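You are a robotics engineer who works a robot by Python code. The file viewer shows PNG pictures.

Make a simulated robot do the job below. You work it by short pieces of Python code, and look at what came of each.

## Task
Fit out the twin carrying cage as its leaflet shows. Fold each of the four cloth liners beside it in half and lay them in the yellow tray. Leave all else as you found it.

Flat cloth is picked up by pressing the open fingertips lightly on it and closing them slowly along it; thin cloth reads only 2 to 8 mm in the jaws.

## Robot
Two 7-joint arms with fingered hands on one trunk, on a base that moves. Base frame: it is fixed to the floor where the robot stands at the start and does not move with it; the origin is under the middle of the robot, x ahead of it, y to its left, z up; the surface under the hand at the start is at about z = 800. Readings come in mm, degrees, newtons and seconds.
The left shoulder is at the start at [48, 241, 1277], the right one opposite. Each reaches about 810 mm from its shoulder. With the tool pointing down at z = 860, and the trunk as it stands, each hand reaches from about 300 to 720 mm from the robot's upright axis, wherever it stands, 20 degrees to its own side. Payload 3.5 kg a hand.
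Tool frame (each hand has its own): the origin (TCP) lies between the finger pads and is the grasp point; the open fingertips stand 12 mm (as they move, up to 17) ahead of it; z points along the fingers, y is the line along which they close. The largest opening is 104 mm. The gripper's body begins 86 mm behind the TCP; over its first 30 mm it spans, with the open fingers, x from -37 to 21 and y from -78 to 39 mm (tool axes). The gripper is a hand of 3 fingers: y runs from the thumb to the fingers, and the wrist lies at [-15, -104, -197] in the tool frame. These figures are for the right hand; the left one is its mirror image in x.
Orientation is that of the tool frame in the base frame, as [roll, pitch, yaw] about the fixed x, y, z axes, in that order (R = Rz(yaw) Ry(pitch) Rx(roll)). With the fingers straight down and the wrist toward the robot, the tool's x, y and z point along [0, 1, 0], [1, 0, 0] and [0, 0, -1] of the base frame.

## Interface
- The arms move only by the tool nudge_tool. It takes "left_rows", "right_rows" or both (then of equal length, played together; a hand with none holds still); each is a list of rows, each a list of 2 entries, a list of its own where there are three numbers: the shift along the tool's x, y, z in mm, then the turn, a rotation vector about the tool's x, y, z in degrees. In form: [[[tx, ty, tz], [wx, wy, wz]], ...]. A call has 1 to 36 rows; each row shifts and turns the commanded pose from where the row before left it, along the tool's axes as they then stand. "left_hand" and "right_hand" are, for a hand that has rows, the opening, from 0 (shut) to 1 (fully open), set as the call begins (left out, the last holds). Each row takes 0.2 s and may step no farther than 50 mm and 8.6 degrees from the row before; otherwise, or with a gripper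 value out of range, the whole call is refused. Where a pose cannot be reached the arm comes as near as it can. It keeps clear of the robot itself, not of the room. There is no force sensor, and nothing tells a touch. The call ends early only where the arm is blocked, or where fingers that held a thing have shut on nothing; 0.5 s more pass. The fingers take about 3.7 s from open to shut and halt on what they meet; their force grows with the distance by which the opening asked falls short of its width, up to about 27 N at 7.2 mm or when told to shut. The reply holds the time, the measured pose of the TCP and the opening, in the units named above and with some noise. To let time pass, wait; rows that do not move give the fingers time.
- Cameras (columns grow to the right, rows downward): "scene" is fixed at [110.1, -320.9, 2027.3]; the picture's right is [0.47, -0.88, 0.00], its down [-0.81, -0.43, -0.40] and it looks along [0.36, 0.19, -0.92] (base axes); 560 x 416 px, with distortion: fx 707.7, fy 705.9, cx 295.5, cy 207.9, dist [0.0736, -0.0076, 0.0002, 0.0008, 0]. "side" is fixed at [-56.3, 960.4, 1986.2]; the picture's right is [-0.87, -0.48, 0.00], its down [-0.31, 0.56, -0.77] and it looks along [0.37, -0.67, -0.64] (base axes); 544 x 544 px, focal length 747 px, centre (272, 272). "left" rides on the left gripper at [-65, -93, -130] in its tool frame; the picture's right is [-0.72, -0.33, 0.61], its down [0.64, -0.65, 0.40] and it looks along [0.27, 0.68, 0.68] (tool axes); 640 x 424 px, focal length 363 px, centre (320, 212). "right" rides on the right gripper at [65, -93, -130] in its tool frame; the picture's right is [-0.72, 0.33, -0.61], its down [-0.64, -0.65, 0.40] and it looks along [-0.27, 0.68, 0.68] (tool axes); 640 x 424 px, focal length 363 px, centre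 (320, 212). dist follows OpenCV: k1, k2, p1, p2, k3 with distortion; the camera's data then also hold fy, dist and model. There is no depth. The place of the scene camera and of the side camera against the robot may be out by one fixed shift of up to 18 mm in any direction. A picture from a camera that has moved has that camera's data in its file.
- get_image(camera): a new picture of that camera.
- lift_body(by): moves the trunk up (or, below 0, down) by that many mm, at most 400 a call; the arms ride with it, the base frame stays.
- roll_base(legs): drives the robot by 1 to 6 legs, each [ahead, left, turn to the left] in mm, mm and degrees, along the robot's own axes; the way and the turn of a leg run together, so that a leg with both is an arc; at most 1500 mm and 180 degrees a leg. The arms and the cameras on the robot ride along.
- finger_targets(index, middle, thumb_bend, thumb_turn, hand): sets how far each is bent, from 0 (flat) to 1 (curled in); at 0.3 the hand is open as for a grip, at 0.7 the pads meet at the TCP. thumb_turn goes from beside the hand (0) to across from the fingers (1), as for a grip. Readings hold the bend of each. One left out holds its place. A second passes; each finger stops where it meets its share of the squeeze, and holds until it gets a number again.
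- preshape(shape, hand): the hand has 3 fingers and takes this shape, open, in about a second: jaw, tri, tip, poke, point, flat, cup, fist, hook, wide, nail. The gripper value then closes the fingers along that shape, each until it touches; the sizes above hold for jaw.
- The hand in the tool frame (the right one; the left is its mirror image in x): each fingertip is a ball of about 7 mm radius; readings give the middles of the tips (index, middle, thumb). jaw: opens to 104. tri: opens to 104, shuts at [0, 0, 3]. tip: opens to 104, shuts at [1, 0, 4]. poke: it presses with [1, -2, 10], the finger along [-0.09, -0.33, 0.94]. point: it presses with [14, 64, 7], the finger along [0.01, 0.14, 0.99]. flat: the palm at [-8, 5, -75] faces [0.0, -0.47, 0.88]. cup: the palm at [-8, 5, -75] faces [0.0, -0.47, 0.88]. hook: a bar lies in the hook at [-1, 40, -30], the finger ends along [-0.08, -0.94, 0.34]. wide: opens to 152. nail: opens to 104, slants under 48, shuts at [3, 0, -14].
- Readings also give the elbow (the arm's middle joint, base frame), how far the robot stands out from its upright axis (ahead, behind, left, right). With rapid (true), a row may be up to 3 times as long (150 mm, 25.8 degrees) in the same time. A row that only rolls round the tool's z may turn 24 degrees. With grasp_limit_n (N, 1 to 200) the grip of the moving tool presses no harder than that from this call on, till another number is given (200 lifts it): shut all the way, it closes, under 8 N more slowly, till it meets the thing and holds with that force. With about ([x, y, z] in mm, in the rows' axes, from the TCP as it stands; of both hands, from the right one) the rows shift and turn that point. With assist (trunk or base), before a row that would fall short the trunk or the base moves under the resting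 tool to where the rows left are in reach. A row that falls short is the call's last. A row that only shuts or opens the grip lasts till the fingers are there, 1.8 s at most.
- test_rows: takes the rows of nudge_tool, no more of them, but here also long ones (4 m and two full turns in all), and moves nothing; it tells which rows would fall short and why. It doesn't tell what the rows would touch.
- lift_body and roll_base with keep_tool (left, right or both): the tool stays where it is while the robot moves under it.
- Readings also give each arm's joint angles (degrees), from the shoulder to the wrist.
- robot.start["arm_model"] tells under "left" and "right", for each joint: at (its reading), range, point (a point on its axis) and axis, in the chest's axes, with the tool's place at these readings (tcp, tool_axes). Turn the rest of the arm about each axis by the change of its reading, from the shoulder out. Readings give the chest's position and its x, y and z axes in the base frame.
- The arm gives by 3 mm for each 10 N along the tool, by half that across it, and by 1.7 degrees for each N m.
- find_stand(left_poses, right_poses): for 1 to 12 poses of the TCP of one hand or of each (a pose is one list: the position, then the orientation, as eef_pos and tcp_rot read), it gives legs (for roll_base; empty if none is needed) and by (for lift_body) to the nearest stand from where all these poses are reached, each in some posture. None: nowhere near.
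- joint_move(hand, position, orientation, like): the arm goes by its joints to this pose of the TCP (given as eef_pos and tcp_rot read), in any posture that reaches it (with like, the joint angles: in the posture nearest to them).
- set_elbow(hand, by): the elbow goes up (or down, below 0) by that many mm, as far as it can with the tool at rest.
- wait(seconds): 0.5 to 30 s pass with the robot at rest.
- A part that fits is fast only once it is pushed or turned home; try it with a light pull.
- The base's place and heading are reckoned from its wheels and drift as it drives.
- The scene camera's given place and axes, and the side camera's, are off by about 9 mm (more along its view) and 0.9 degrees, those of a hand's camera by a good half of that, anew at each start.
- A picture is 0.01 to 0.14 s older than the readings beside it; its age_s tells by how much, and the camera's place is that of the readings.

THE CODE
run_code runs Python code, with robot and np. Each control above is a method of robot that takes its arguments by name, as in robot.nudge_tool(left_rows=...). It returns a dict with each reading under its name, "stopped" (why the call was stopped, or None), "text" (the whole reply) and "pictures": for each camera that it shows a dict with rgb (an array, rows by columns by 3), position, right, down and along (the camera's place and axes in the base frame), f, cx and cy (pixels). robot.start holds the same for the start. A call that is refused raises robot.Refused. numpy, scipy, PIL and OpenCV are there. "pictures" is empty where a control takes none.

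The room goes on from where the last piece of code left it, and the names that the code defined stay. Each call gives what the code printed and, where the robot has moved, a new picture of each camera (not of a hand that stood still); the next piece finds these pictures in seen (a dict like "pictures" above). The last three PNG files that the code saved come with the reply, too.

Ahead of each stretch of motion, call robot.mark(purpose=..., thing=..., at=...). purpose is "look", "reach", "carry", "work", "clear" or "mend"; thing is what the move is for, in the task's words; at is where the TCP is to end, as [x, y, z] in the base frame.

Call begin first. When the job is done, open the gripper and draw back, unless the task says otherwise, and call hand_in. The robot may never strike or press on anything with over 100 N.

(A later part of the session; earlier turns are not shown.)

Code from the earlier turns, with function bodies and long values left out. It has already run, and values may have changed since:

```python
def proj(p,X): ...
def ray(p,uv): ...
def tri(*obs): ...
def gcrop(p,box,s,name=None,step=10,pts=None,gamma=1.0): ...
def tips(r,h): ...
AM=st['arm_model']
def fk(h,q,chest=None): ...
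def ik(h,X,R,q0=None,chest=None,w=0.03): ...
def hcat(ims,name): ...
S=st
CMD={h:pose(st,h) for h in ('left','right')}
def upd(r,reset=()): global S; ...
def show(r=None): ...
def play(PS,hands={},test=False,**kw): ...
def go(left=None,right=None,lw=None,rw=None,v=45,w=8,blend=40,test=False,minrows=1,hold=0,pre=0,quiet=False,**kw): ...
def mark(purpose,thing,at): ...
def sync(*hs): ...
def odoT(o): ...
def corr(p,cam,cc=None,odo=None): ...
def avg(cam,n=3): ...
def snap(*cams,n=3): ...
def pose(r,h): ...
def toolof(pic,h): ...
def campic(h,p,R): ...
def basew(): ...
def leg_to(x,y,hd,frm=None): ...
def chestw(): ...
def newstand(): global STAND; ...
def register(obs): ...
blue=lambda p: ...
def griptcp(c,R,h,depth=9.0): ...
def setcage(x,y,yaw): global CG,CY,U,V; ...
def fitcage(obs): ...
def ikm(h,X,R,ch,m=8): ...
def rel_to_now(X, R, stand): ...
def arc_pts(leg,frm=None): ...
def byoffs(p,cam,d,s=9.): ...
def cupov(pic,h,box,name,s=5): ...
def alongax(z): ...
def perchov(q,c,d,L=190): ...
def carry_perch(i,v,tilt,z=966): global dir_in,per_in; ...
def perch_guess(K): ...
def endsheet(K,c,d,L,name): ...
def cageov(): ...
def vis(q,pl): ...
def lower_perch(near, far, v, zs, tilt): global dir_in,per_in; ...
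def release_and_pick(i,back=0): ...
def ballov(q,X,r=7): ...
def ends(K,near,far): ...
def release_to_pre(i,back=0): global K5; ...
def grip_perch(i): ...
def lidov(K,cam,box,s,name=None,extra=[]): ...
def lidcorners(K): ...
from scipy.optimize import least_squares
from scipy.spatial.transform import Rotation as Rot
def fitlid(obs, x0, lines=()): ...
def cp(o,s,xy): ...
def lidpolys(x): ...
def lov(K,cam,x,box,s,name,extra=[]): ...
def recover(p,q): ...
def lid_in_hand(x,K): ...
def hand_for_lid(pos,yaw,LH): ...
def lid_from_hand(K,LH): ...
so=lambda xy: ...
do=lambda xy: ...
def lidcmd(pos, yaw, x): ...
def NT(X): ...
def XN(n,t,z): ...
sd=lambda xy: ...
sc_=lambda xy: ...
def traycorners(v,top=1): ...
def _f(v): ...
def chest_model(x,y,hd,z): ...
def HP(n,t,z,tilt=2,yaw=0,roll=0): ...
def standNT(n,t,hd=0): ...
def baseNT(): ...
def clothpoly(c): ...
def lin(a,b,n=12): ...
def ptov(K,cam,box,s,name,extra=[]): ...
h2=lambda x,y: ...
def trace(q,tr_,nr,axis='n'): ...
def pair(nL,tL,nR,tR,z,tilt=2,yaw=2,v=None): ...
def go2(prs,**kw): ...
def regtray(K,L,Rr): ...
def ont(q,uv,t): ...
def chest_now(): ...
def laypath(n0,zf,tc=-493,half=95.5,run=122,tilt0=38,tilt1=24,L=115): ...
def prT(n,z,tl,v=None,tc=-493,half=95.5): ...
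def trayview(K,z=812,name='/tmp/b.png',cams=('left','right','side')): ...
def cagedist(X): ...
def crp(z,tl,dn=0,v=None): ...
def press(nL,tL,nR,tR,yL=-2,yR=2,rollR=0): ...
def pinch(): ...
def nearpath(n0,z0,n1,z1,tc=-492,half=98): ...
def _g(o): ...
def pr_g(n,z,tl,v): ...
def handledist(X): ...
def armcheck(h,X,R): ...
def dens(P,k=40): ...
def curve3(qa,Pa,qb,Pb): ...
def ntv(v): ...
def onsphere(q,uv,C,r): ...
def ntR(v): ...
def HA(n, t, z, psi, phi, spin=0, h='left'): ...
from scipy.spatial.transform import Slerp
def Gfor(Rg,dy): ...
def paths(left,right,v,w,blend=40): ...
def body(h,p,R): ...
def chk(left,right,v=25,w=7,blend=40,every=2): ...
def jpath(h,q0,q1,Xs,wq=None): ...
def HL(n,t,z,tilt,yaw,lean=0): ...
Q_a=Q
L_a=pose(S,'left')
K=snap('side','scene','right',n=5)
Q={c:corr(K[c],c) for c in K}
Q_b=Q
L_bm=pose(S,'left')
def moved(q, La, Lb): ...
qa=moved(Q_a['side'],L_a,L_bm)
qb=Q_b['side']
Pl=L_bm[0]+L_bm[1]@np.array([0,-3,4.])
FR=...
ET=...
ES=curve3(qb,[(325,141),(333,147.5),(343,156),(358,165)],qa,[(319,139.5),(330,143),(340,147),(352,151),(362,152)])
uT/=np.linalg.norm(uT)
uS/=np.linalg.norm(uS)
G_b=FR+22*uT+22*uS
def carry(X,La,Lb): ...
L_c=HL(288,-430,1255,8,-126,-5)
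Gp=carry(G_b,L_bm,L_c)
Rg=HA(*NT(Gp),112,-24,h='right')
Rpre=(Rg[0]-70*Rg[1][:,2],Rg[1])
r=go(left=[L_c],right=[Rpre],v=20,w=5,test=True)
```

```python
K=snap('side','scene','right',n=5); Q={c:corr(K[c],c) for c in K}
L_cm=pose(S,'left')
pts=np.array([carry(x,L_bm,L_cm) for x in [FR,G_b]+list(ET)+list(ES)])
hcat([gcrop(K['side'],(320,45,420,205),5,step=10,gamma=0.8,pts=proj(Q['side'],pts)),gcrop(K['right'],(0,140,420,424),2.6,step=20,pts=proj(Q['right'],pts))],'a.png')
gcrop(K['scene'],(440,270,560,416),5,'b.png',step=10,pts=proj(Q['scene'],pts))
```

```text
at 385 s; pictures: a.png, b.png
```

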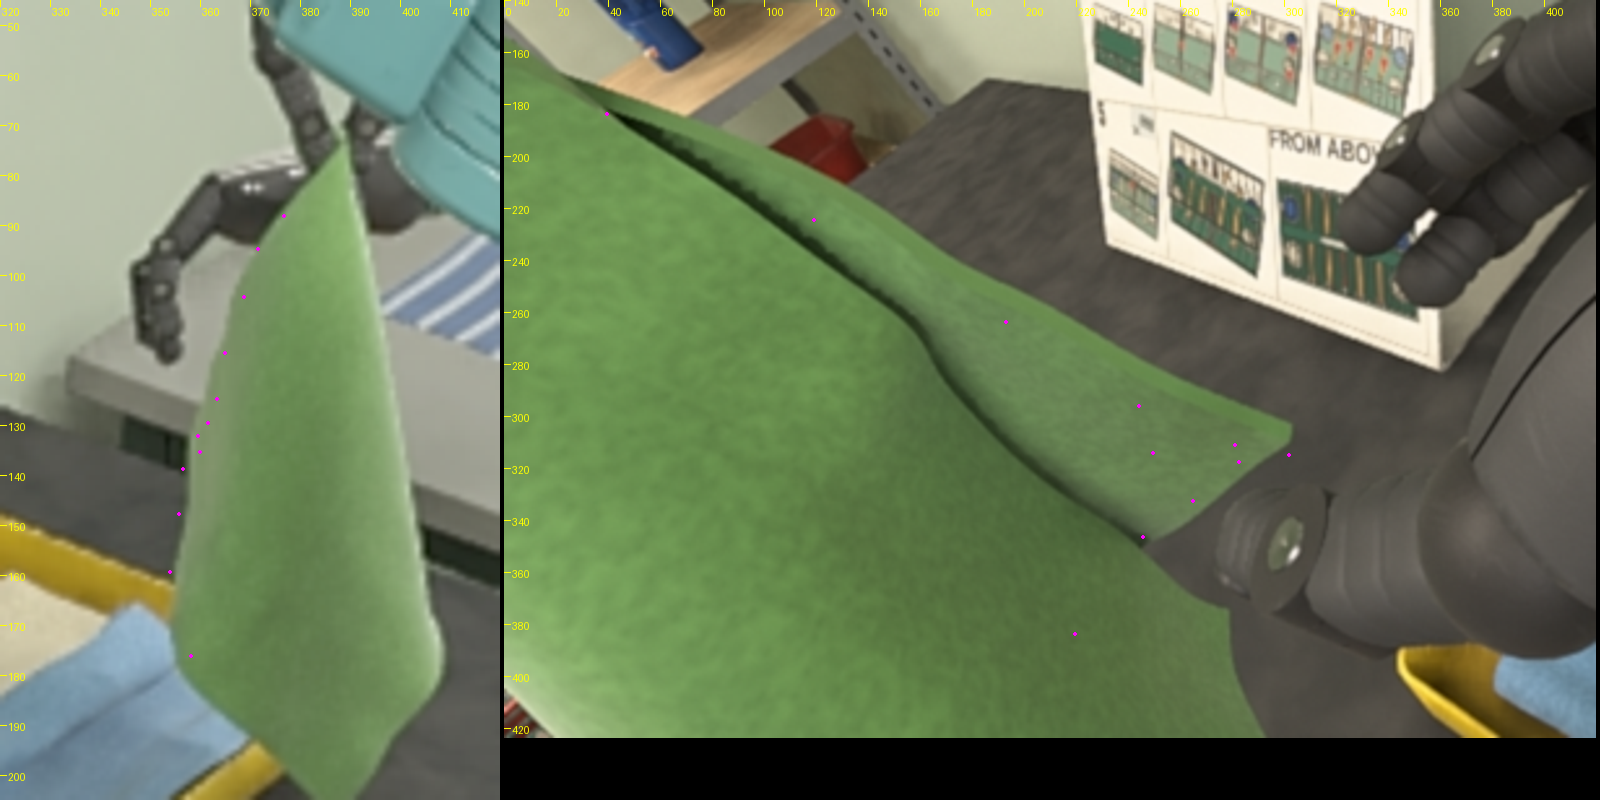

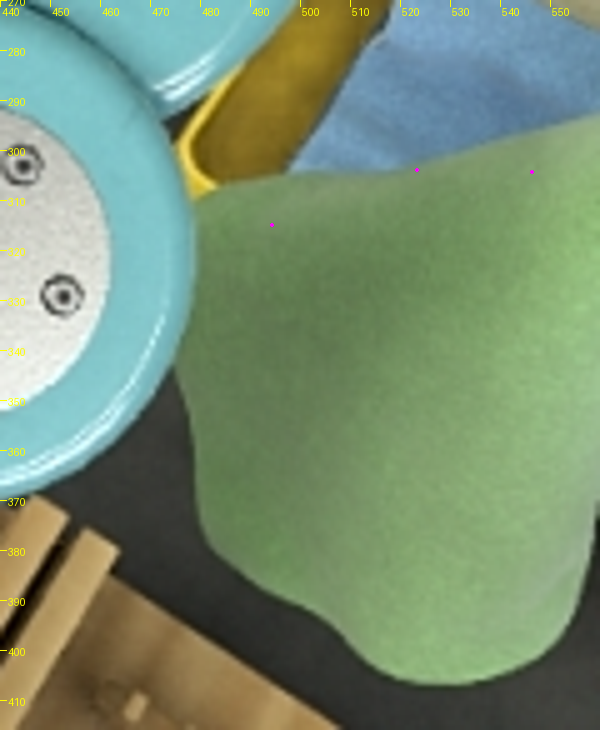

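```python
def snapto(q,uv,X):
    d=ray(q,np.array(uv,float)); return q['position']+d*((X-q['position'])@d)
FRp=carry(FR,L_bm,L_cm); FRo=snapto(Q['right'],(303,306),FRp); print('corner shift',(NT(FRo)-NT(FRp)).round(1))
Tp=carry(ET[1],L_bm,L_cm); To=snapto(Q['right'],(250,283),Tp); print('edge shift',(NT(To)-NT(Tp)).round(1))
Gn=carry(G_b,L_bm,L_cm)+0.5*((FRo-FRp)+(To-Tp)); print(NT(Gn).round(1))
Q_pre=Q
Rg=(Gn-2*Rg[1][:,2]+2*Rg[1][:,1],Rg[1])
mark('mend','green liner',Rg[0])
go(right=[(Rg[0]-40*Rg[1][:,2],Rg[1]),Rg],rw=38,v=18,blend=15)
K=snap('side','left','right',n=3); Q={c:corr(K[c],c) for c in K}
hcat([gcrop(K['side'],(320,70,420,190),6,step=10,gamma=0.8),gcrop(K['right'],(100,140,460,424),2.6,step=20,gamma=0.8,pts=proj(Q['right'],np.array([FRo,To,Gn])))],'a.png')
```

```text
corner shift [4.  1.2 2.7]
edge shift [6.6 0.5 2.9]
[ 344.7 -421.1 1087.7]
t 386.4 stopped None base [-37.2, -505.5, -10.9] chest [-17.6, -509.2, 1290.8]
  left [ 468.62476651 -518.90120628 1256.        ] [172.1, 4.7, -46.8] w 0.0 err [-1.4  1.6  1. ] 0.3 q [ 111.   -0. -109.   16.  158. -116.  -94.]
  right [ 529.9256516  -521.88306589 1089.6       ] [180.0, -66.0, 101.8] w 36.0 err [0.1 1.2 1.1] 0.1 q [ 64.  14. -60.  63. 108. -40.  17.]
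at 386 s; pictures: scene, right, side, a.png
```

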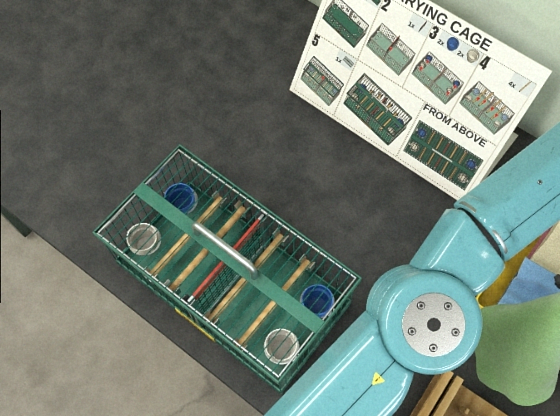

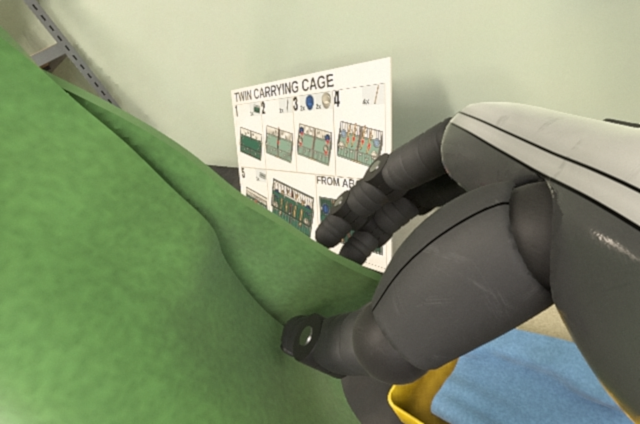

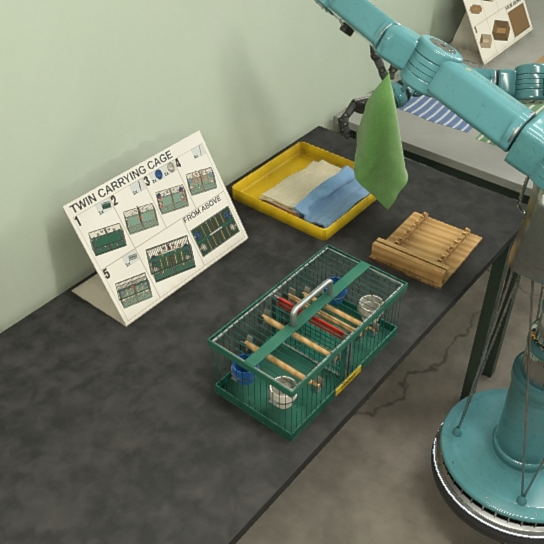

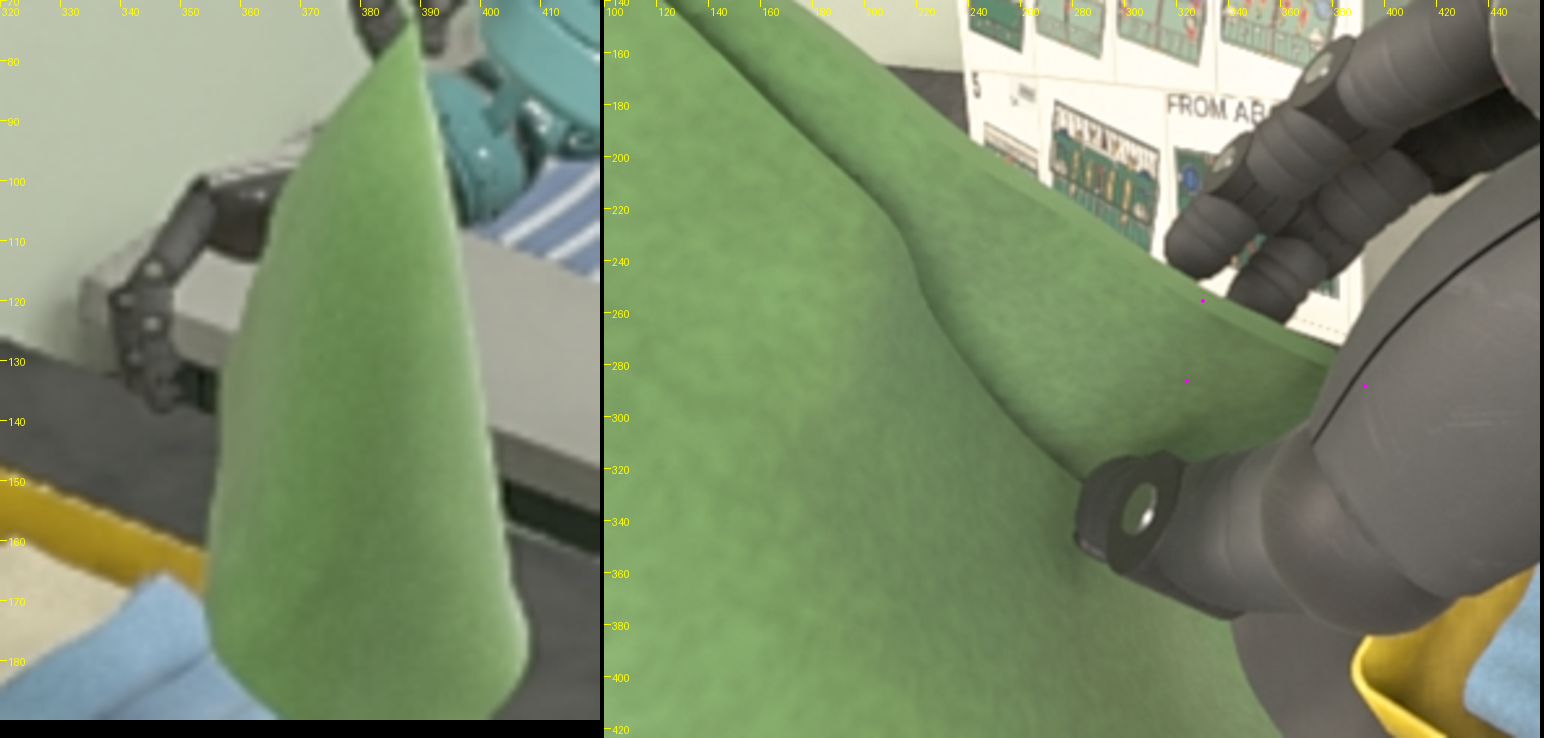

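```python
go(right=[],rw=0,minrows=9,grasp_limit_n=27)
print(S['right_fingertips'],S['right_bend'])
K=snap('side','left','right',n=3); Q={c:corr(K[c],c) for c in K}
gcrop(K['right'],(100,140,460,424),3,'a.png',step=20,gamma=0.8)
```

```text
t 390.0 stopped None base [-37.2, -505.5, -10.9] chest [-17.6, -509.2, 1290.8]
  left [ 468.62476651 -518.90120628 1256.        ] [172.1, 4.7, -46.8] w 0.0 err [-1.4  1.6  1. ] 0.3 q [ 111.   -0. -109.   16.  158. -116.  -94.]
  right [ 530.12579955 -522.38300668 1089.7       ] [180.0, -66.0, 101.8] w 0.0 err [0.3 0.7 1.2] 0.1 q [ 64.  14. -60.  63. 108. -40.  17.]
[[5.4, 2.1, 5.0], [-12.4, -0.4, 4.0], [0.6, -8.4, 4.3]] [0.7, 0.71, 0.7, 1.0]
at 390 s; pictures: scene, right, side, a.png
```

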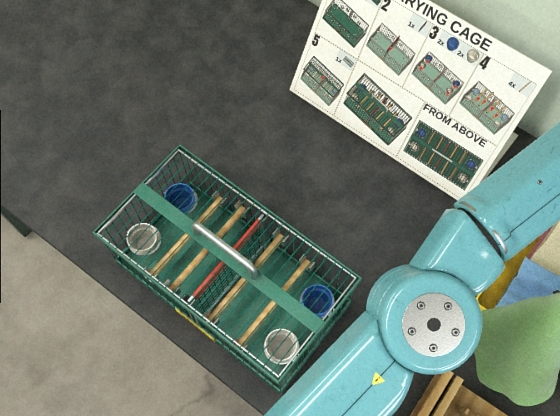

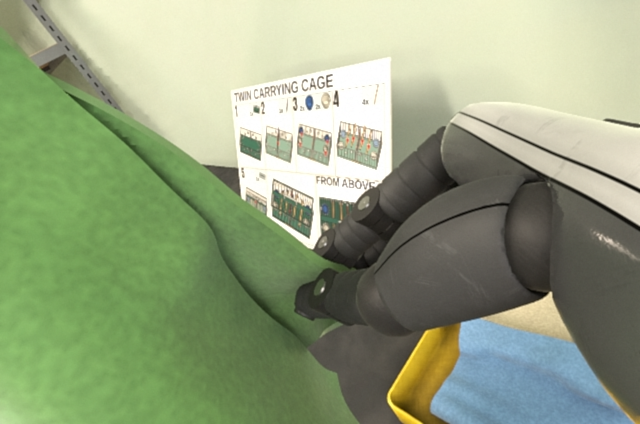

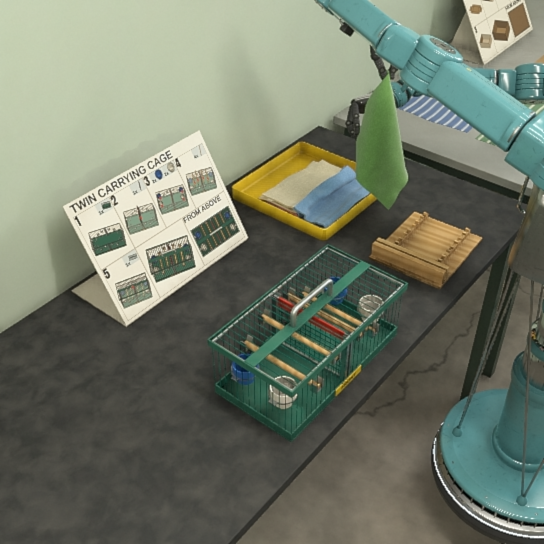

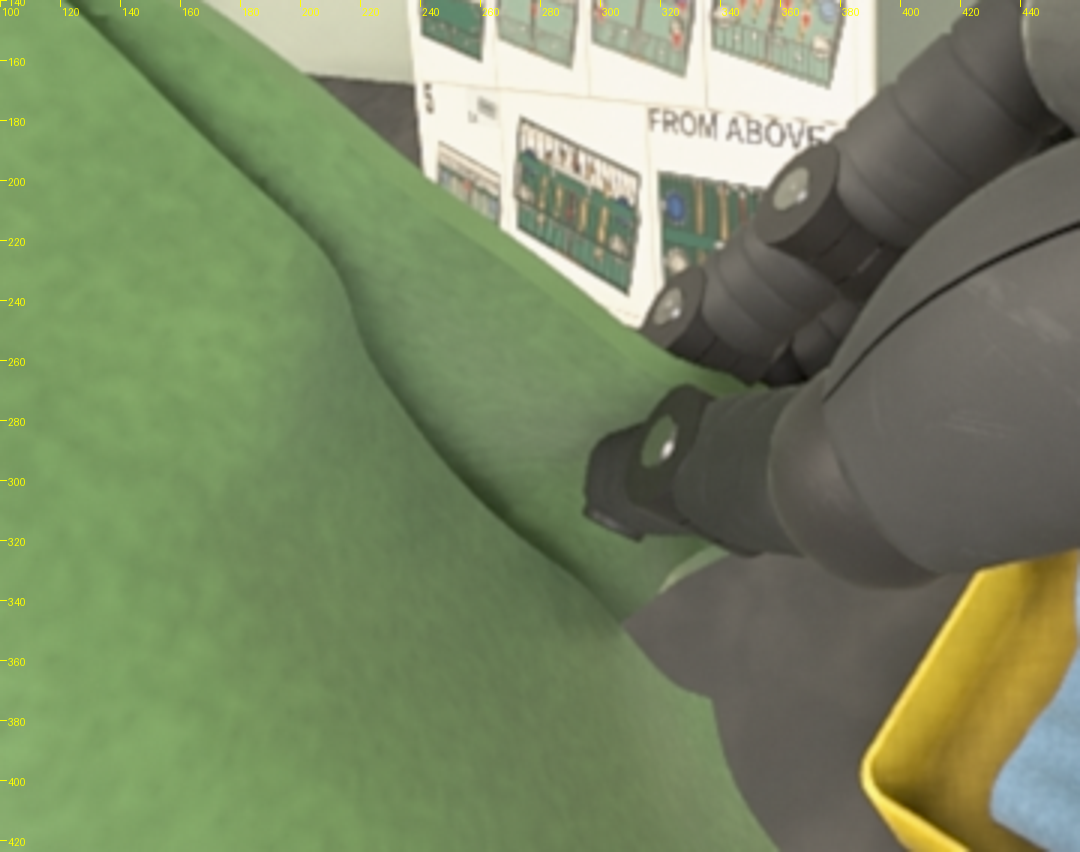

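```python
ch=chest_now(); qL0=np.array(S['left_joint angles'],float); rgL=np.array(AM['left']['range'])
Lfin=HP(440,-395,1195,20,-2,0)
sols=[]
for q0 in([120,10,-130,70,-65,39,-127],[90,20,-70,70,-120,70,-130],[100,30,-100,70,-90,50,-130]):
    q,e=ik('left',*Lfin,q0=q0,chest=ch,w=0.01); print(q.round(0),round(e,2),'elbow',NT(fk('left',q,ch)[2][3]).round(0)); sols.append(q)
def optpath(qa,qb,N=14,zmin=1195,pitch=0.62):
    Xa=fk('left',qa,ch)[0]; Xb=fk('left',qb,ch)[0]
    s=np.linspace(0,1,N+1)[1:-1]; x0=(qa+(qb-qa)*s[:,None])
    def f(x):
        Qs=np.vstack([qa,x.reshape(-1,7),qb]); res=[]; F=[fk('left',q,ch) for q in Qs]
        P=np.array([a[0] for a in F]); 
        for i,(X,R_,pts) in enumerate(F[1:-1]):
            d=NT(X)-NT(Xa+(Xb-Xa)*s[i]); res+= [d[0]*0.15,d[1]*0.15,d[2]*0.15,max(0,zmin-X[2])*1.5,max(0,R_[2,2]+pitch)*150]
        dR=[np.degrees(Rot.from_matrix(F[i+1][1]@F[i][1].T).magnitude()) for i in range(N)]
        return np.r_[res,np.diff(Qs,axis=0).ravel()*0.5,np.diff(Qs,2,axis=0).ravel()*0.7,np.array(dR)*0.6,np.diff(P,2,axis=0).ravel()*0.5]
    lo=np.tile(rgL[:,0]+6,N-1); hi=np.tile(rgL[:,1]-6,N-1)
    r=least_squares(f,np.clip(x0.ravel(),lo+.1,hi-.1),bounds=(lo,hi),max_nfev=25)
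    return np.vstack([qa,r.x.reshape(-1,7),qb])
import time; t0=time.time()
QP=optpath(qL0,sols[0]); print(time.time()-t0)
for q in QP:
    X,R_,pts=fk('left',q,ch); print(q.round(0),NT(X).round(0),'z',ntv(R_[:,2]).round(2),'-x',ntv(-R_[:,0]).round(2),'elb',NT(pts[3]).round(0))
```

```text
[ 128.   18. -132.   86. -119.   42.  -91.] 0.01 elbow [  85. -191. 1437.]
[  91.   27.  -75.   86. -142.   72. -120.] 0.0 elbow [ 113. -155. 1281.]
[ 109.   27. -103.   86. -130.   59. -106.] 0.0 elbow [ 104. -153. 1359.]
4.958908796310425
[ 111.   -0. -109.   16.  158. -116.  -94.] [ 286. -429. 1256.] z [-0.15 -0.06 -0.99] -x [-0.8   0.6   0.08] elb [ 121. -294. 1369.]
[ 117.    2. -111.   32.  147. -109. -108.] [ 296. -426. 1248.] z [ 0.14  0.08 -0.99] -x [-0.59  0.81 -0.01] elb [ 111. -283. 1400.]
[ 123.    3. -114.   48.  135. -102. -122.] [ 306. -424. 1241.] z [ 0.4   0.14 -0.91] -x [-0.27  0.96  0.03] elb [ 100. -278. 1425.]
[ 127.    3. -117.   63.  123.  -96. -134.] [ 317. -422. 1233.] z [ 0.6   0.11 -0.8 ] -x [0.09 0.98 0.2 ] elb [  90. -274. 1445.]
[ 131.    4. -120.   78.  111.  -88. -145.] [ 328. -422. 1224.] z [ 0.72 -0.01 -0.7 ] -x [0.41 0.82 0.41] elb [  80. -268. 1461.]
[ 134.    5. -125.   91.   97.  -79. -155.] [ 340. -425. 1215.] z [ 0.76 -0.16 -0.63] -x [0.61 0.51 0.61] elb [  71. -261. 1473.]
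[ 136.    7. -130.  102.   80.  -69. -162.] [ 353. -430. 1205.] z [ 0.73 -0.33 -0.6 ] -x [0.66 0.13 0.74] elb [  65. -249. 1480.]
[ 137.   11. -136.  109.   58.  -58. -166.] [ 366. -438. 1197.] z [ 0.65 -0.51 -0.57] -x [ 0.56 -0.19  0.8 ] elb [  64. -226. 1478.]
[ 134.   19. -141.  110.   31.  -44. -166.] [ 380. -446. 1194.] z [ 0.51 -0.69 -0.52] -x [ 0.37 -0.37  0.85] elb [  68. -184. 1460.]
[ 128.   27. -141.  104.    3.  -27. -166.] [ 392. -446. 1195.] z [ 0.32 -0.79 -0.52] -x [ 0.11 -0.51  0.85] elb [  71. -142. 1427.]
[ 127.   30. -141.   95.  -24.  -11. -157.] [ 402. -437. 1197.] z [ 0.18 -0.77 -0.61] -x [-0.08 -0.63  0.77] elb [  71. -131. 1418.]
[ 127.   29. -139.   88.  -48.    3. -142.] [ 410. -425. 1198.] z [ 0.12 -0.66 -0.74] -x [-0.17 -0.75  0.64] elb [  72. -135. 1420.]
[ 128.   26. -136.   84.  -72.   15. -125.] [ 419. -413. 1199.] z [ 0.12 -0.48 -0.87] -x [-0.17 -0.87  0.45] elb [  74. -149. 1429.]
[ 129.   23. -133.   83.  -96.   28. -108.] [ 429. -403. 1197.] z [ 0.2  -0.24 -0.95] -x [-0.12 -0.97  0.22] elb [  78. -169. 1437.]
[ 128.   18. -132.   86. -119.   42.  -91.] [ 440. -395. 1195.] z [ 0.34 -0.01 -0.94] -x [-0.03 -1.   -0.  ] elb [  85. -191. 1437.]
at 390 s; pictures: none, as the robot has not moved
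```

```python
show()
from scipy.interpolate import CubicSpline, PchipInterpolator
csq=CubicSpline(np.linspace(0,1,len(QP)),QP)
sd=np.linspace(0,1,281); Ld=[fk('left',csq(s),ch)[:2] for s in sd]
dX0=CMD['left'][0]-Ld[0][0]; dR0=Rot.from_matrix(CMD['left'][1]@Ld[0][1].T).as_rotvec()
Ld=[(X+dX0*(1-s)+[0,0,12*min(1,s*2)],Rot.from_rotvec(dR0*(1-s)).as_matrix()@R_) for s,(X,R_) in zip(sd,Ld)]
ang=np.r_[0,np.cumsum([np.degrees(Rot.from_matrix(Ld[i+1][1]@Ld[i][1].T).magnitude()) for i in range(280)])]; print('total turn',ang[-1])
rel=PchipInterpolator([0,0.3,0.55,0.8,1],[NT(CMD['right'][0])-NT(CMD['left'][0]),(62,-45,-146),(42,-108,-112),(14,-163,-55),(0,-190,0)])
Rfin=HP(440,-585,1207,20,2); slR=Slerp([0,1],Rot.from_matrix([CMD['right'][1],Rfin[1]]))
def both(i):
    s=sd[i]; X,R_=Ld[i]; return (X,R_),(XN(*(NT(X)+rel(s))),slR(np.clip(s**1.5,0,1)).as_matrix())
N=42; u=np.linspace(0,1,N+1)[1:]; u=np.where(u<0.08,u*u/0.16,np.where(u>0.92,0.92-(1-u)**2/0.16,u-0.04))/0.92
idx=[int(np.argmin(abs(ang-a*ang[-1]))) for a in u]
PL=[both(i)[0] for i in idx]; PR=[both(i)[1] for i in idx]
for k in range(0,N,3):
    a,b=PL[k],PR[k]; d=np.linalg.norm(body('left',*a)[:,None]-body('right',*b)[None],axis=2)
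    print(k,csq(sd[idx[k]]).round(0),NT(a[0]).round(0),NT(b[0]).round(0),'dist %.0f  min body %.0f'%(d[0,0],d.min()))
r=play({'left':list(PL),'right':list(PR)},test=True)
r=play({'left':list(PL[:34]),'right':list(PR[:34])},test=True)
```

```text
t 390.0 stopped None base [-37.2, -505.5, -10.9] chest [-17.6, -509.2, 1290.8]
  left [ 468.62476651 -518.90120628 1256.        ] [172.1, 4.7, -46.8] w 0.0 err [-1.4  1.6  1. ] 0.3 q [ 111.   -0. -109.   16.  158. -116.  -94.]
  right [ 530.12579955 -522.38300668 1089.7       ] [180.0, -66.0, 101.8] w 0.0 err [0.3 0.7 1.2] 0.1 q [ 64.  14. -60.  63. 108. -40.  17.]
total turn 292.2484467679516
0 [ 111.   -0. -109.   16.  158. -116.  -94.] [ 289. -430. 1255.] [ 348. -422. 1088.] dist 177  min body 125
3 [ 116.    1. -111.   27.  150. -111. -104.] [ 295. -428. 1251.] [ 355. -428. 1086.] dist 175  min body 129
6 [ 121.    2. -113.   42.  140. -105. -116.] [ 303. -426. 1246.] [ 365. -435. 1085.] dist 173  min body 132
9 [ 125.    3. -115.   55.  130.  -99. -127.] [ 312. -424. 1241.] [ 374. -444. 1084.] dist 170  min body 135
12 [ 129.    3. -118.   68.  120.  -93. -137.] [ 321. -423. 1236.] [ 383. -455. 1084.] dist 167  min body 138
15 [ 132.    4. -121.   80.  109.  -87. -147.] [ 331. -423. 1230.] [ 393. -468. 1083.] dist 165  min body 141
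18 [ 134.    5. -125.   92.   96.  -79. -155.] [ 342. -426. 1222.] [ 402. -485. 1083.] dist 163  min body 145
21 [ 136.    7. -130.  102.   81.  -70. -162.] [ 353. -431. 1215.] [ 408. -506. 1084.] dist 161  min body 150
24 [ 137.   11. -136.  109.   60.  -59. -166.] [ 365. -438. 1209.] [ 413. -532. 1088.] dist 161  min body 161
27 [ 134.   19. -141.  110.   30.  -43. -166.] [ 381. -447. 1206.] [ 421. -561. 1099.] dist 162  min body 162
30 [ 128.   28. -141.  103.   -0.  -25. -166.] [ 394. -446. 1207.] [ 425. -578. 1115.] dist 164  min body 164
33 [ 127.   29. -139.   90.  -41.   -1. -146.] [ 408. -429. 1210.] [ 426. -585. 1146.] dist 170  min body 170
36 [ 128.   25. -135.   83.  -82.   20. -118.] [ 423. -409. 1210.] [ 431. -585. 1178.] dist 179  min body 152
39 [ 128.   20. -132.   85. -112.   38.  -96.] [ 437. -397. 1208.] [ 438. -585. 1202.] dist 188  min body 83
42 rows: every row is in reach
left fingertips at the last pose, as now bent (base frame): [[626.0, -522.0, 1204.0], [631.0, -505.0, 1204.0], [617.0, -513.0, 1200.0]]
right fingertips at the last pose, as now bent (base frame): [[595.0, -695.0, 1204.0], [590.0, -714.0, 1204.0], [584.0, -700.0, 1201.0]]
34 rows: every row is in reach
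left fingertips at the last pose, as now bent (base frame): [[587.0, -550.0, 1213.0], [593.0, -538.0, 1200.0], [577.0, -543.0, 1205.0]]
right fingertips at the last pose, as now bent (base frame): [[579.0, -692.0, 1146.0], [577.0, -709.0, 1139.0], [568.0, -697.0, 1141.0]]
at 390 s; pictures: scene, side
```

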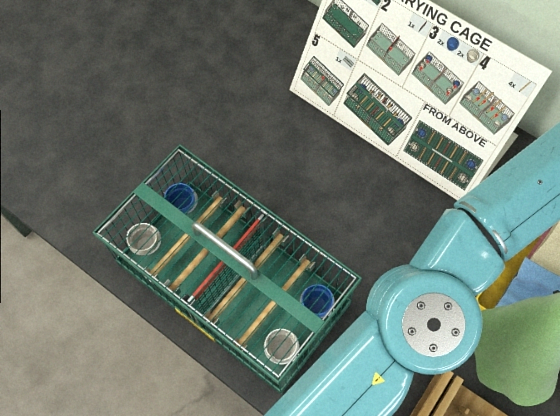

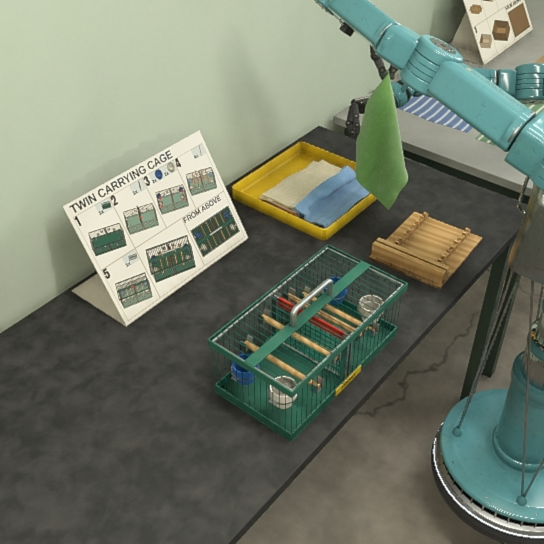

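```python
mark('mend','green liner',PL[-1][0])
play({'left':list(PL[:23]),'right':list(PR[:23])}); show()
K=snap('side',n=2); gcrop(K['side'],(310,30,430,220),4.5,'a.png',step=10)
r=play({'left':list(PL[23:]),'right':list(PR[23:])},test=True)
```

```text
t 395.3 stopped None base [-37.3, -505.5, -10.9] chest [-17.4, -509.1, 1289.6]
  left [ 536.22961673 -535.28120097 1213.3       ] [-155.6, 49.2, 173.4] w 0.0 err [-0.9  0.1  0.3] 0.2 q [ 131.   13. -123.  104.   71.  -75. -168.]
  right [ 574.85577489 -623.66977436 1085.5       ] [175.3, -45.9, 96.9] w 0.0 err [0.1 1.1 0.9] 0.2 q [ 74.  22. -70.  64.  94. -38.  27.]
19 rows: every row is in reach
left fingertips at the last pose, as now bent (base frame): [[626.0, -522.0, 1204.0], [631.0, -505.0, 1205.0], [617.0, -513.0, 1200.0]]
right fingertips at the last pose, as now bent (base frame): [[595.0, -695.0, 1205.0], [591.0, -714.0, 1204.0], [584.0, -701.0, 1201.0]]
at 396 s; pictures: scene, right, left, side, a.png
```

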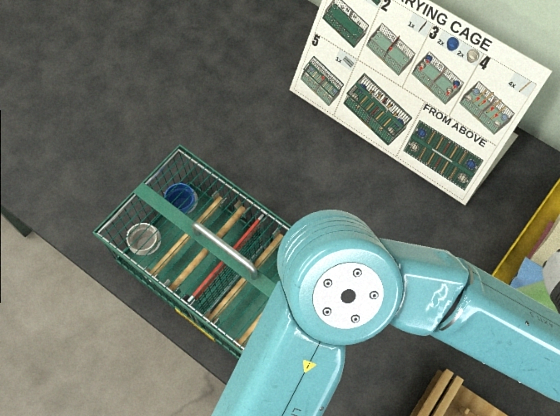

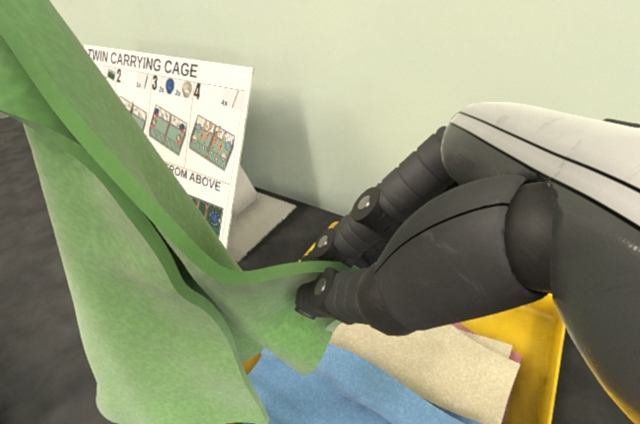

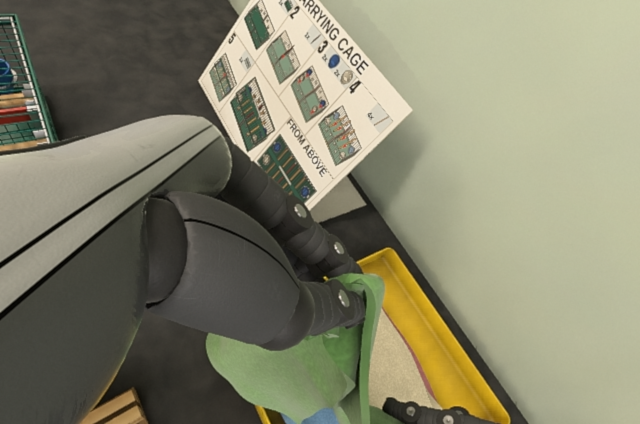

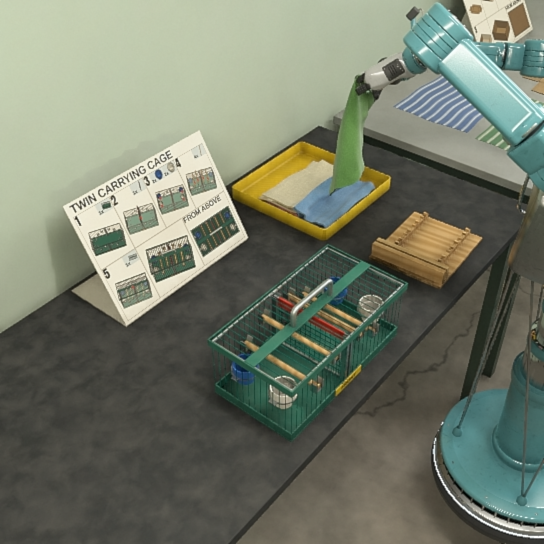

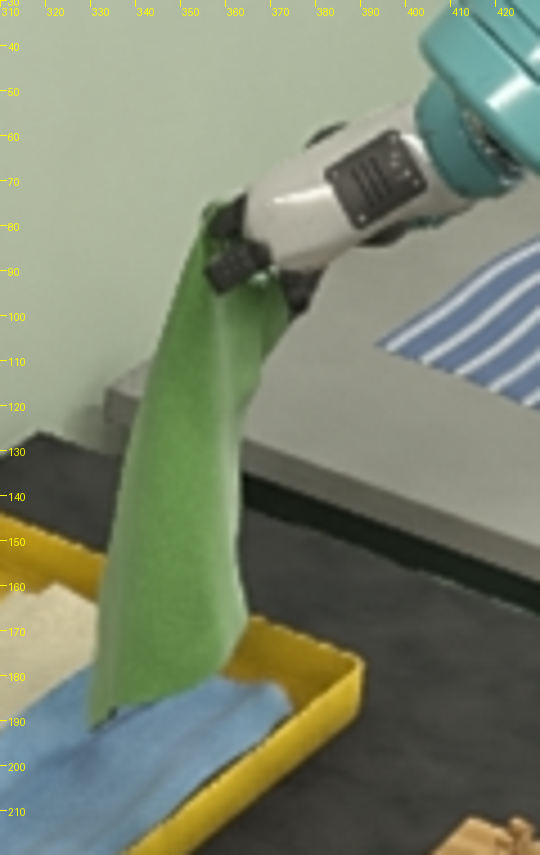

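```python
mark('mend','green liner',PL[-1][0])
play({'left':list(PL[23:]),'right':list(PR[23:])}); show()
K=snap('side',n=2); gcrop(K['side'],(300,20,420,210),4.5,'a.png',step=10)
```

```text
t 400.3 stopped None base [-37.3, -505.5, -10.9] chest [-17.6, -509.1, 1290.6]
  left [ 625.72292489 -512.65471659 1207.2       ] [160.1, 0.0, 77.6] w 0.0 err [-0.1  0.1  0.2] 0.3 q [ 135.   12. -142.   86. -112.   34.  -88.]
  right [ 593.37832364 -699.86429639 1208.        ] [160.0, 0.0, 81.8] w 0.0 err [ 0.9 -0.1  1. ] 0.1 q [101.  22. -87.  82.  45. -67.  66.]
at 401 s; pictures: scene, right, left, side, a.png
```

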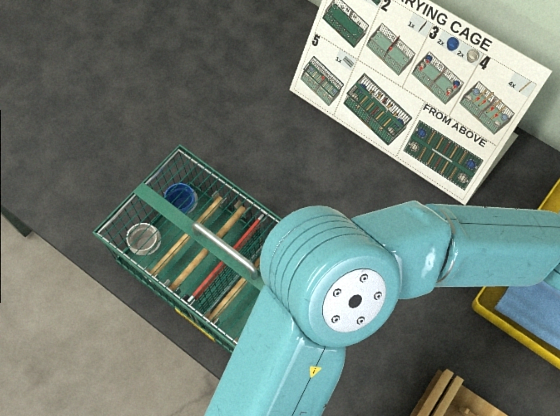

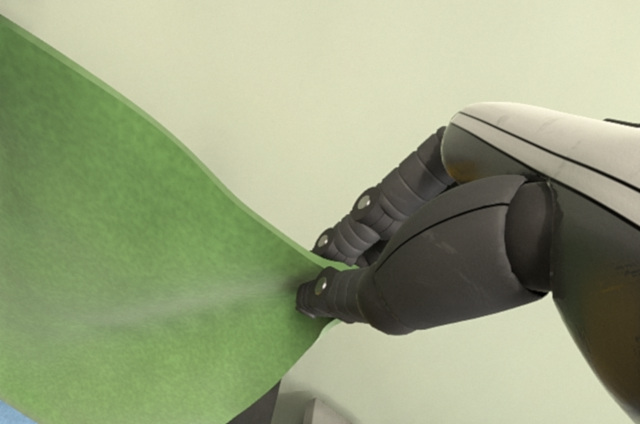

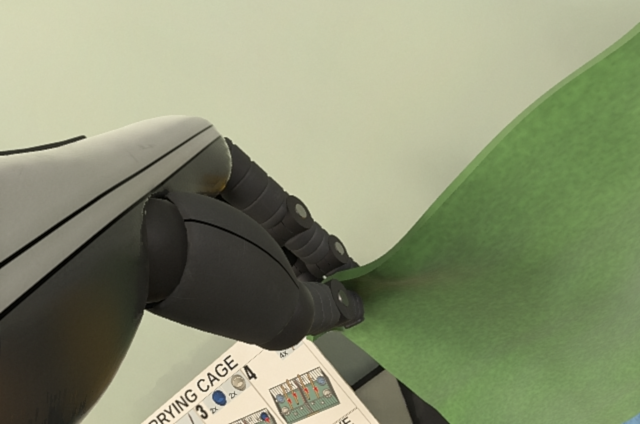

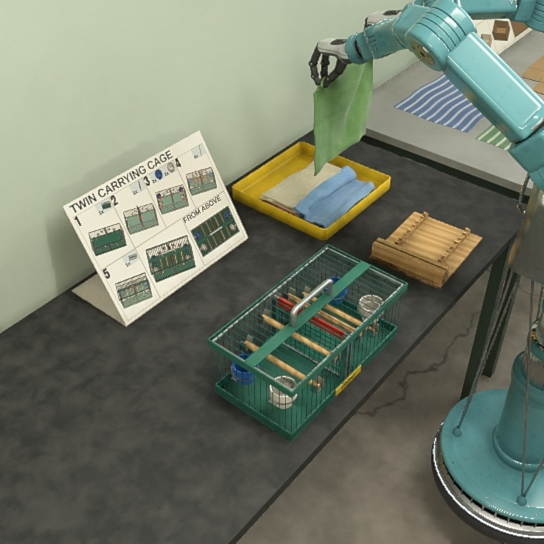

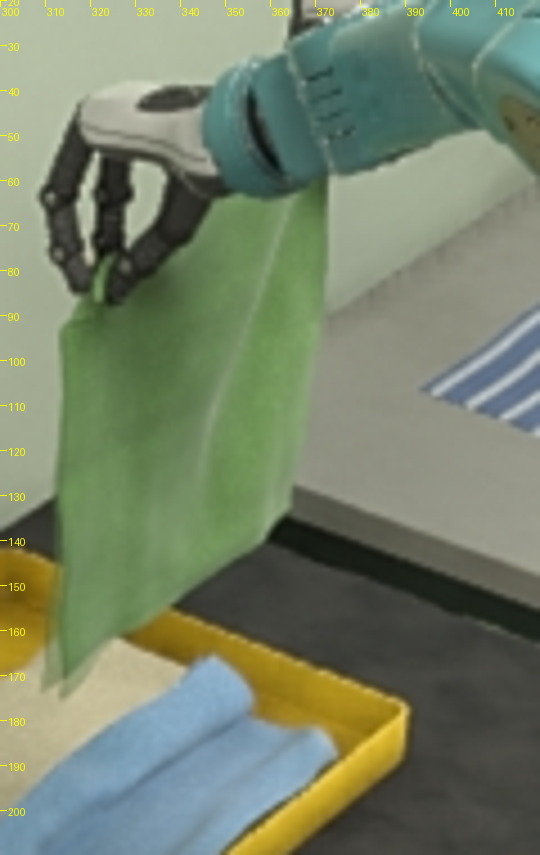

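```python
K=snap('side','scene',n=6); Q={c:corr(K[c],c) for c in K}
gcrop(K['side'],(225,50,400,245),5.5,'a.png',step=10)
def gridpts(z): return np.array([XN(n,t,z) for n in(480,500,520,560,600,640) for t in np.arange(-620,-359,20)])
gcrop(K['side'],(240,135,395,240),8,'b.png',step=10,pts=proj(Q['side'],gridpts(833)))
```

```text
at 402 s; pictures: a.png, b.png
```

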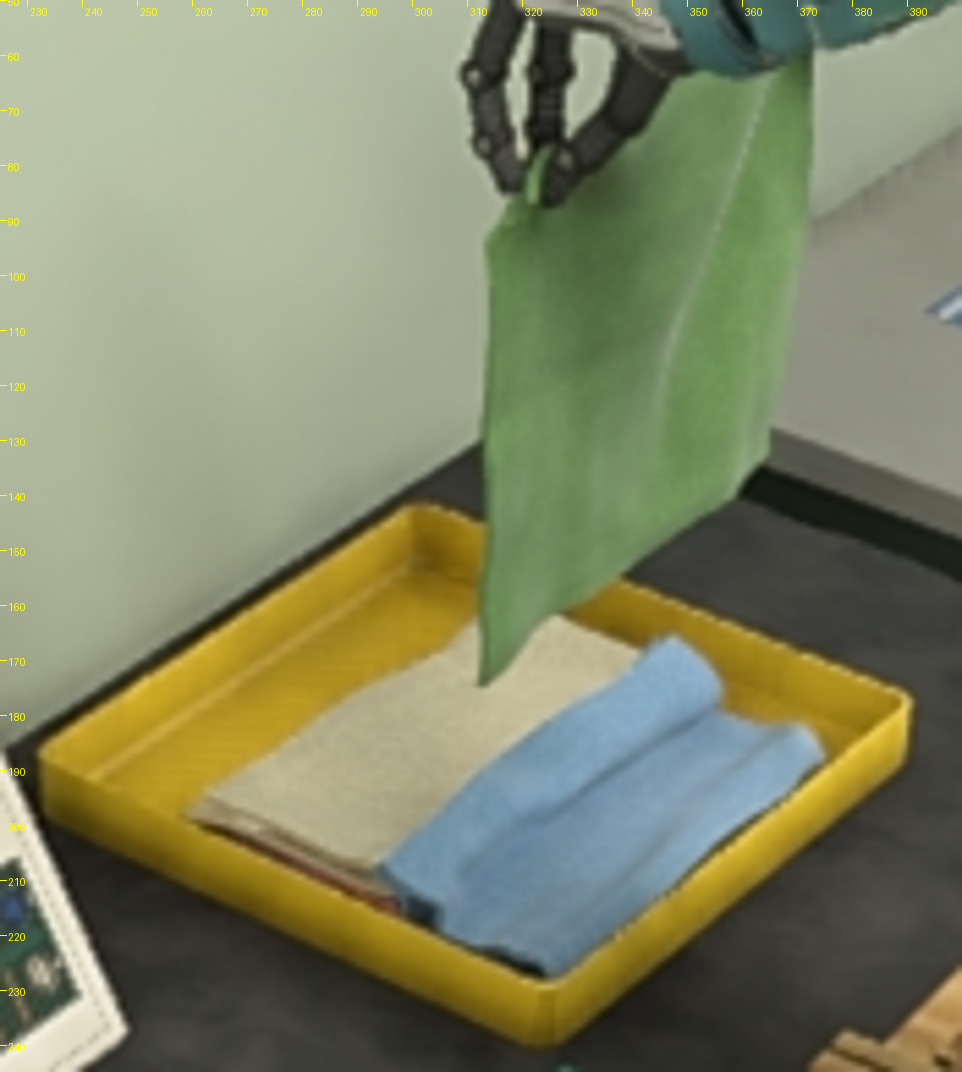

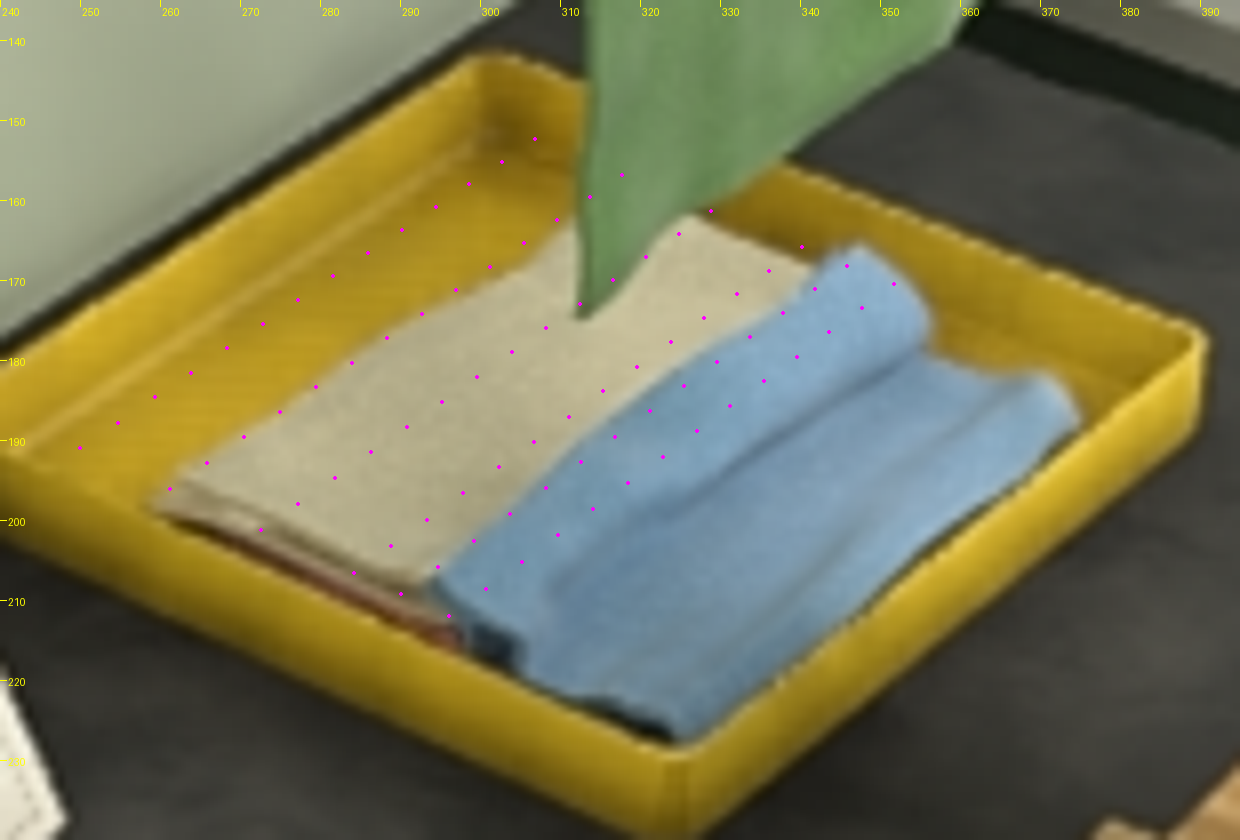

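```python
PLp=tips(S,'left').mean(0); PRp=tips(S,'right').mean(0); print(NT(PLp).round(0),NT(PRp).round(0))
for nm,uv,P_ in[('BL',(312.5,174.5),PLp),('BR',(364.5,133),PRp)]:
    for r_ in(235,242,249): print(nm,r_,NT(onsphere(Q['side'],uv,P_,r_)[1]).round(0))
mark('carry','green liner',CMD['left'][0])
r=upd(robot.lift_body(by=-150,keep_tool='both')); sync(); show()
print([NT(CMD[h][0]).round(1) for h in('left','right')])
armcheck('left',*CMD['left'])
```

```text
[ 440. -393. 1203.] [ 441. -587. 1203.]
BL 235 [ 430. -359.  970.]
BL 242 [ 438. -370.  962.]
BL 249 [ 445. -379.  954.]
BR 235 [ 444. -613.  970.]
BR 242 [ 449. -622.  964.]
BR 249 [ 454. -630.  959.]
t 405.2 stopped None base [-37.3, -505.5, -10.9] chest [23.3, -517.0, 1140.4]
  left [ 625.62286571 -512.45474619 1208.1       ] [160.0, 0.0, 77.6] w 0.0 err [-0.2  0.2 -0.3] 0.0 q [ 155.   17. -132.   83.  -86.   46. -116.]
  right [ 592.2782941  -699.76462191 1208.6       ] [160.0, 0.0, 81.8] w 0.0 err [-0.5  0.2  0.7] 0.1 q [121.  20. -78.  79.  58. -81.  56.]
[array([ 440. , -395. , 1208.4]), array([ 440.3, -585.1, 1207.9])]
left err 0 [ 155.   17. -132.   83.  -86.   46. -116.] elbow [  59. -196. 1365.] wrist [ 275. -373. 1358.] cage 267 handle 364
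at 406 s; pictures: scene, side
```

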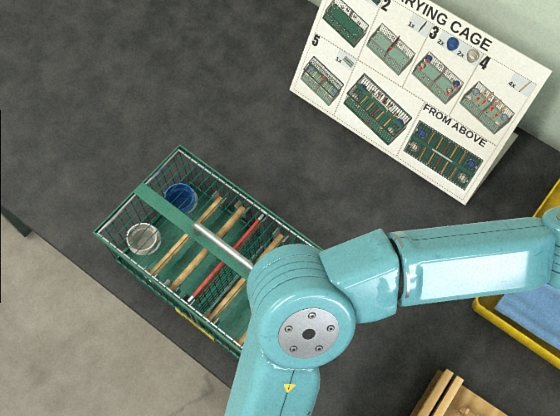

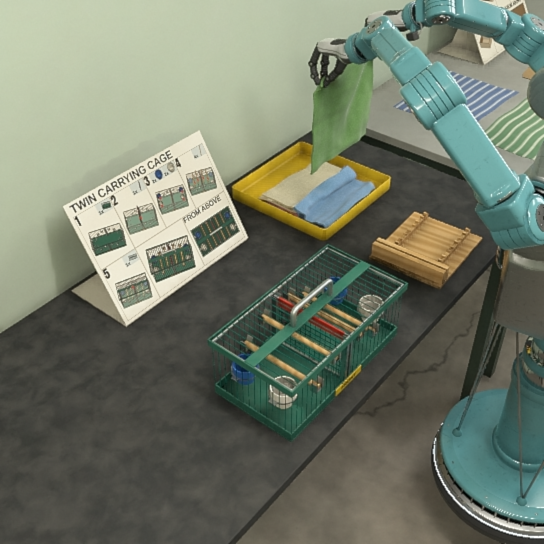

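```python
def pg(n,z,tl,v=None,half=100,c=-486): return pair(n,c+half,n,c-half,z,tl,2,v)
lay1=[pg(494,1130,22,25),pg(503,1088,24,14)]
lay2=[pg(512,1072,25,10),pg(545,1040,29,14),pg(590,992,35,16),pg(622,952,40,14)]
lay3=[pg(612,925,41,12),pg(580,896,40,14),pg(548,877,38,12),pg(535,871,37,8)]
go2(lay1+lay2+lay3,blend=15,test=True)
for p in(lay2[-1],lay3[-1]):
    armcheck('left',*p[0][:2]); armcheck('right',*p[1][:2])
```

```text
31 rows: left hand would fall short: row 23, 25, 29 (row 23: joint 3, 5 at its end (1 is at the shoulder); short by 7.0 mm and 1.0 degrees; another posture of the arm reaches the last pose; with assist the robot looks for a place from which the rows are in reach)
left fingertips at the last pose, as now bent (base frame): [[722.0, -530.0, 868.0], [727.0, -513.0, 868.0], [715.0, -520.0, 861.0]]
right fingertips at the last pose, as now bent (base frame): [[688.0, -713.0, 868.0], [684.0, -732.0, 868.0], [679.0, -719.0, 862.0]]
left err 0 [ 106.    3. -141.   41. -161.   26.  -56.] elbow [ 174. -270. 1141.] wrist [ 416. -364. 1036.] cage 202 handle 274
right err 0 [ 90.  -0. -91.  30.   6. -27.  85.] elbow [ 163. -718. 1083.] wrist [ 416. -608. 1036.] cage 476 handle 637
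left err 16 [ 110.    7. -144.   70. -161.   45.  -49.] elbow [ 173. -247. 1161.] wrist [ 341. -381.  982.] cage 187 handle 266
right err 0 [ 81.  16. -92.  67.  -5. -48.  94.] elbow [ 146. -803. 1038.] wrist [ 334. -608.  966.] cage 447 handle 605
at 406 s; pictures: scene, side
```

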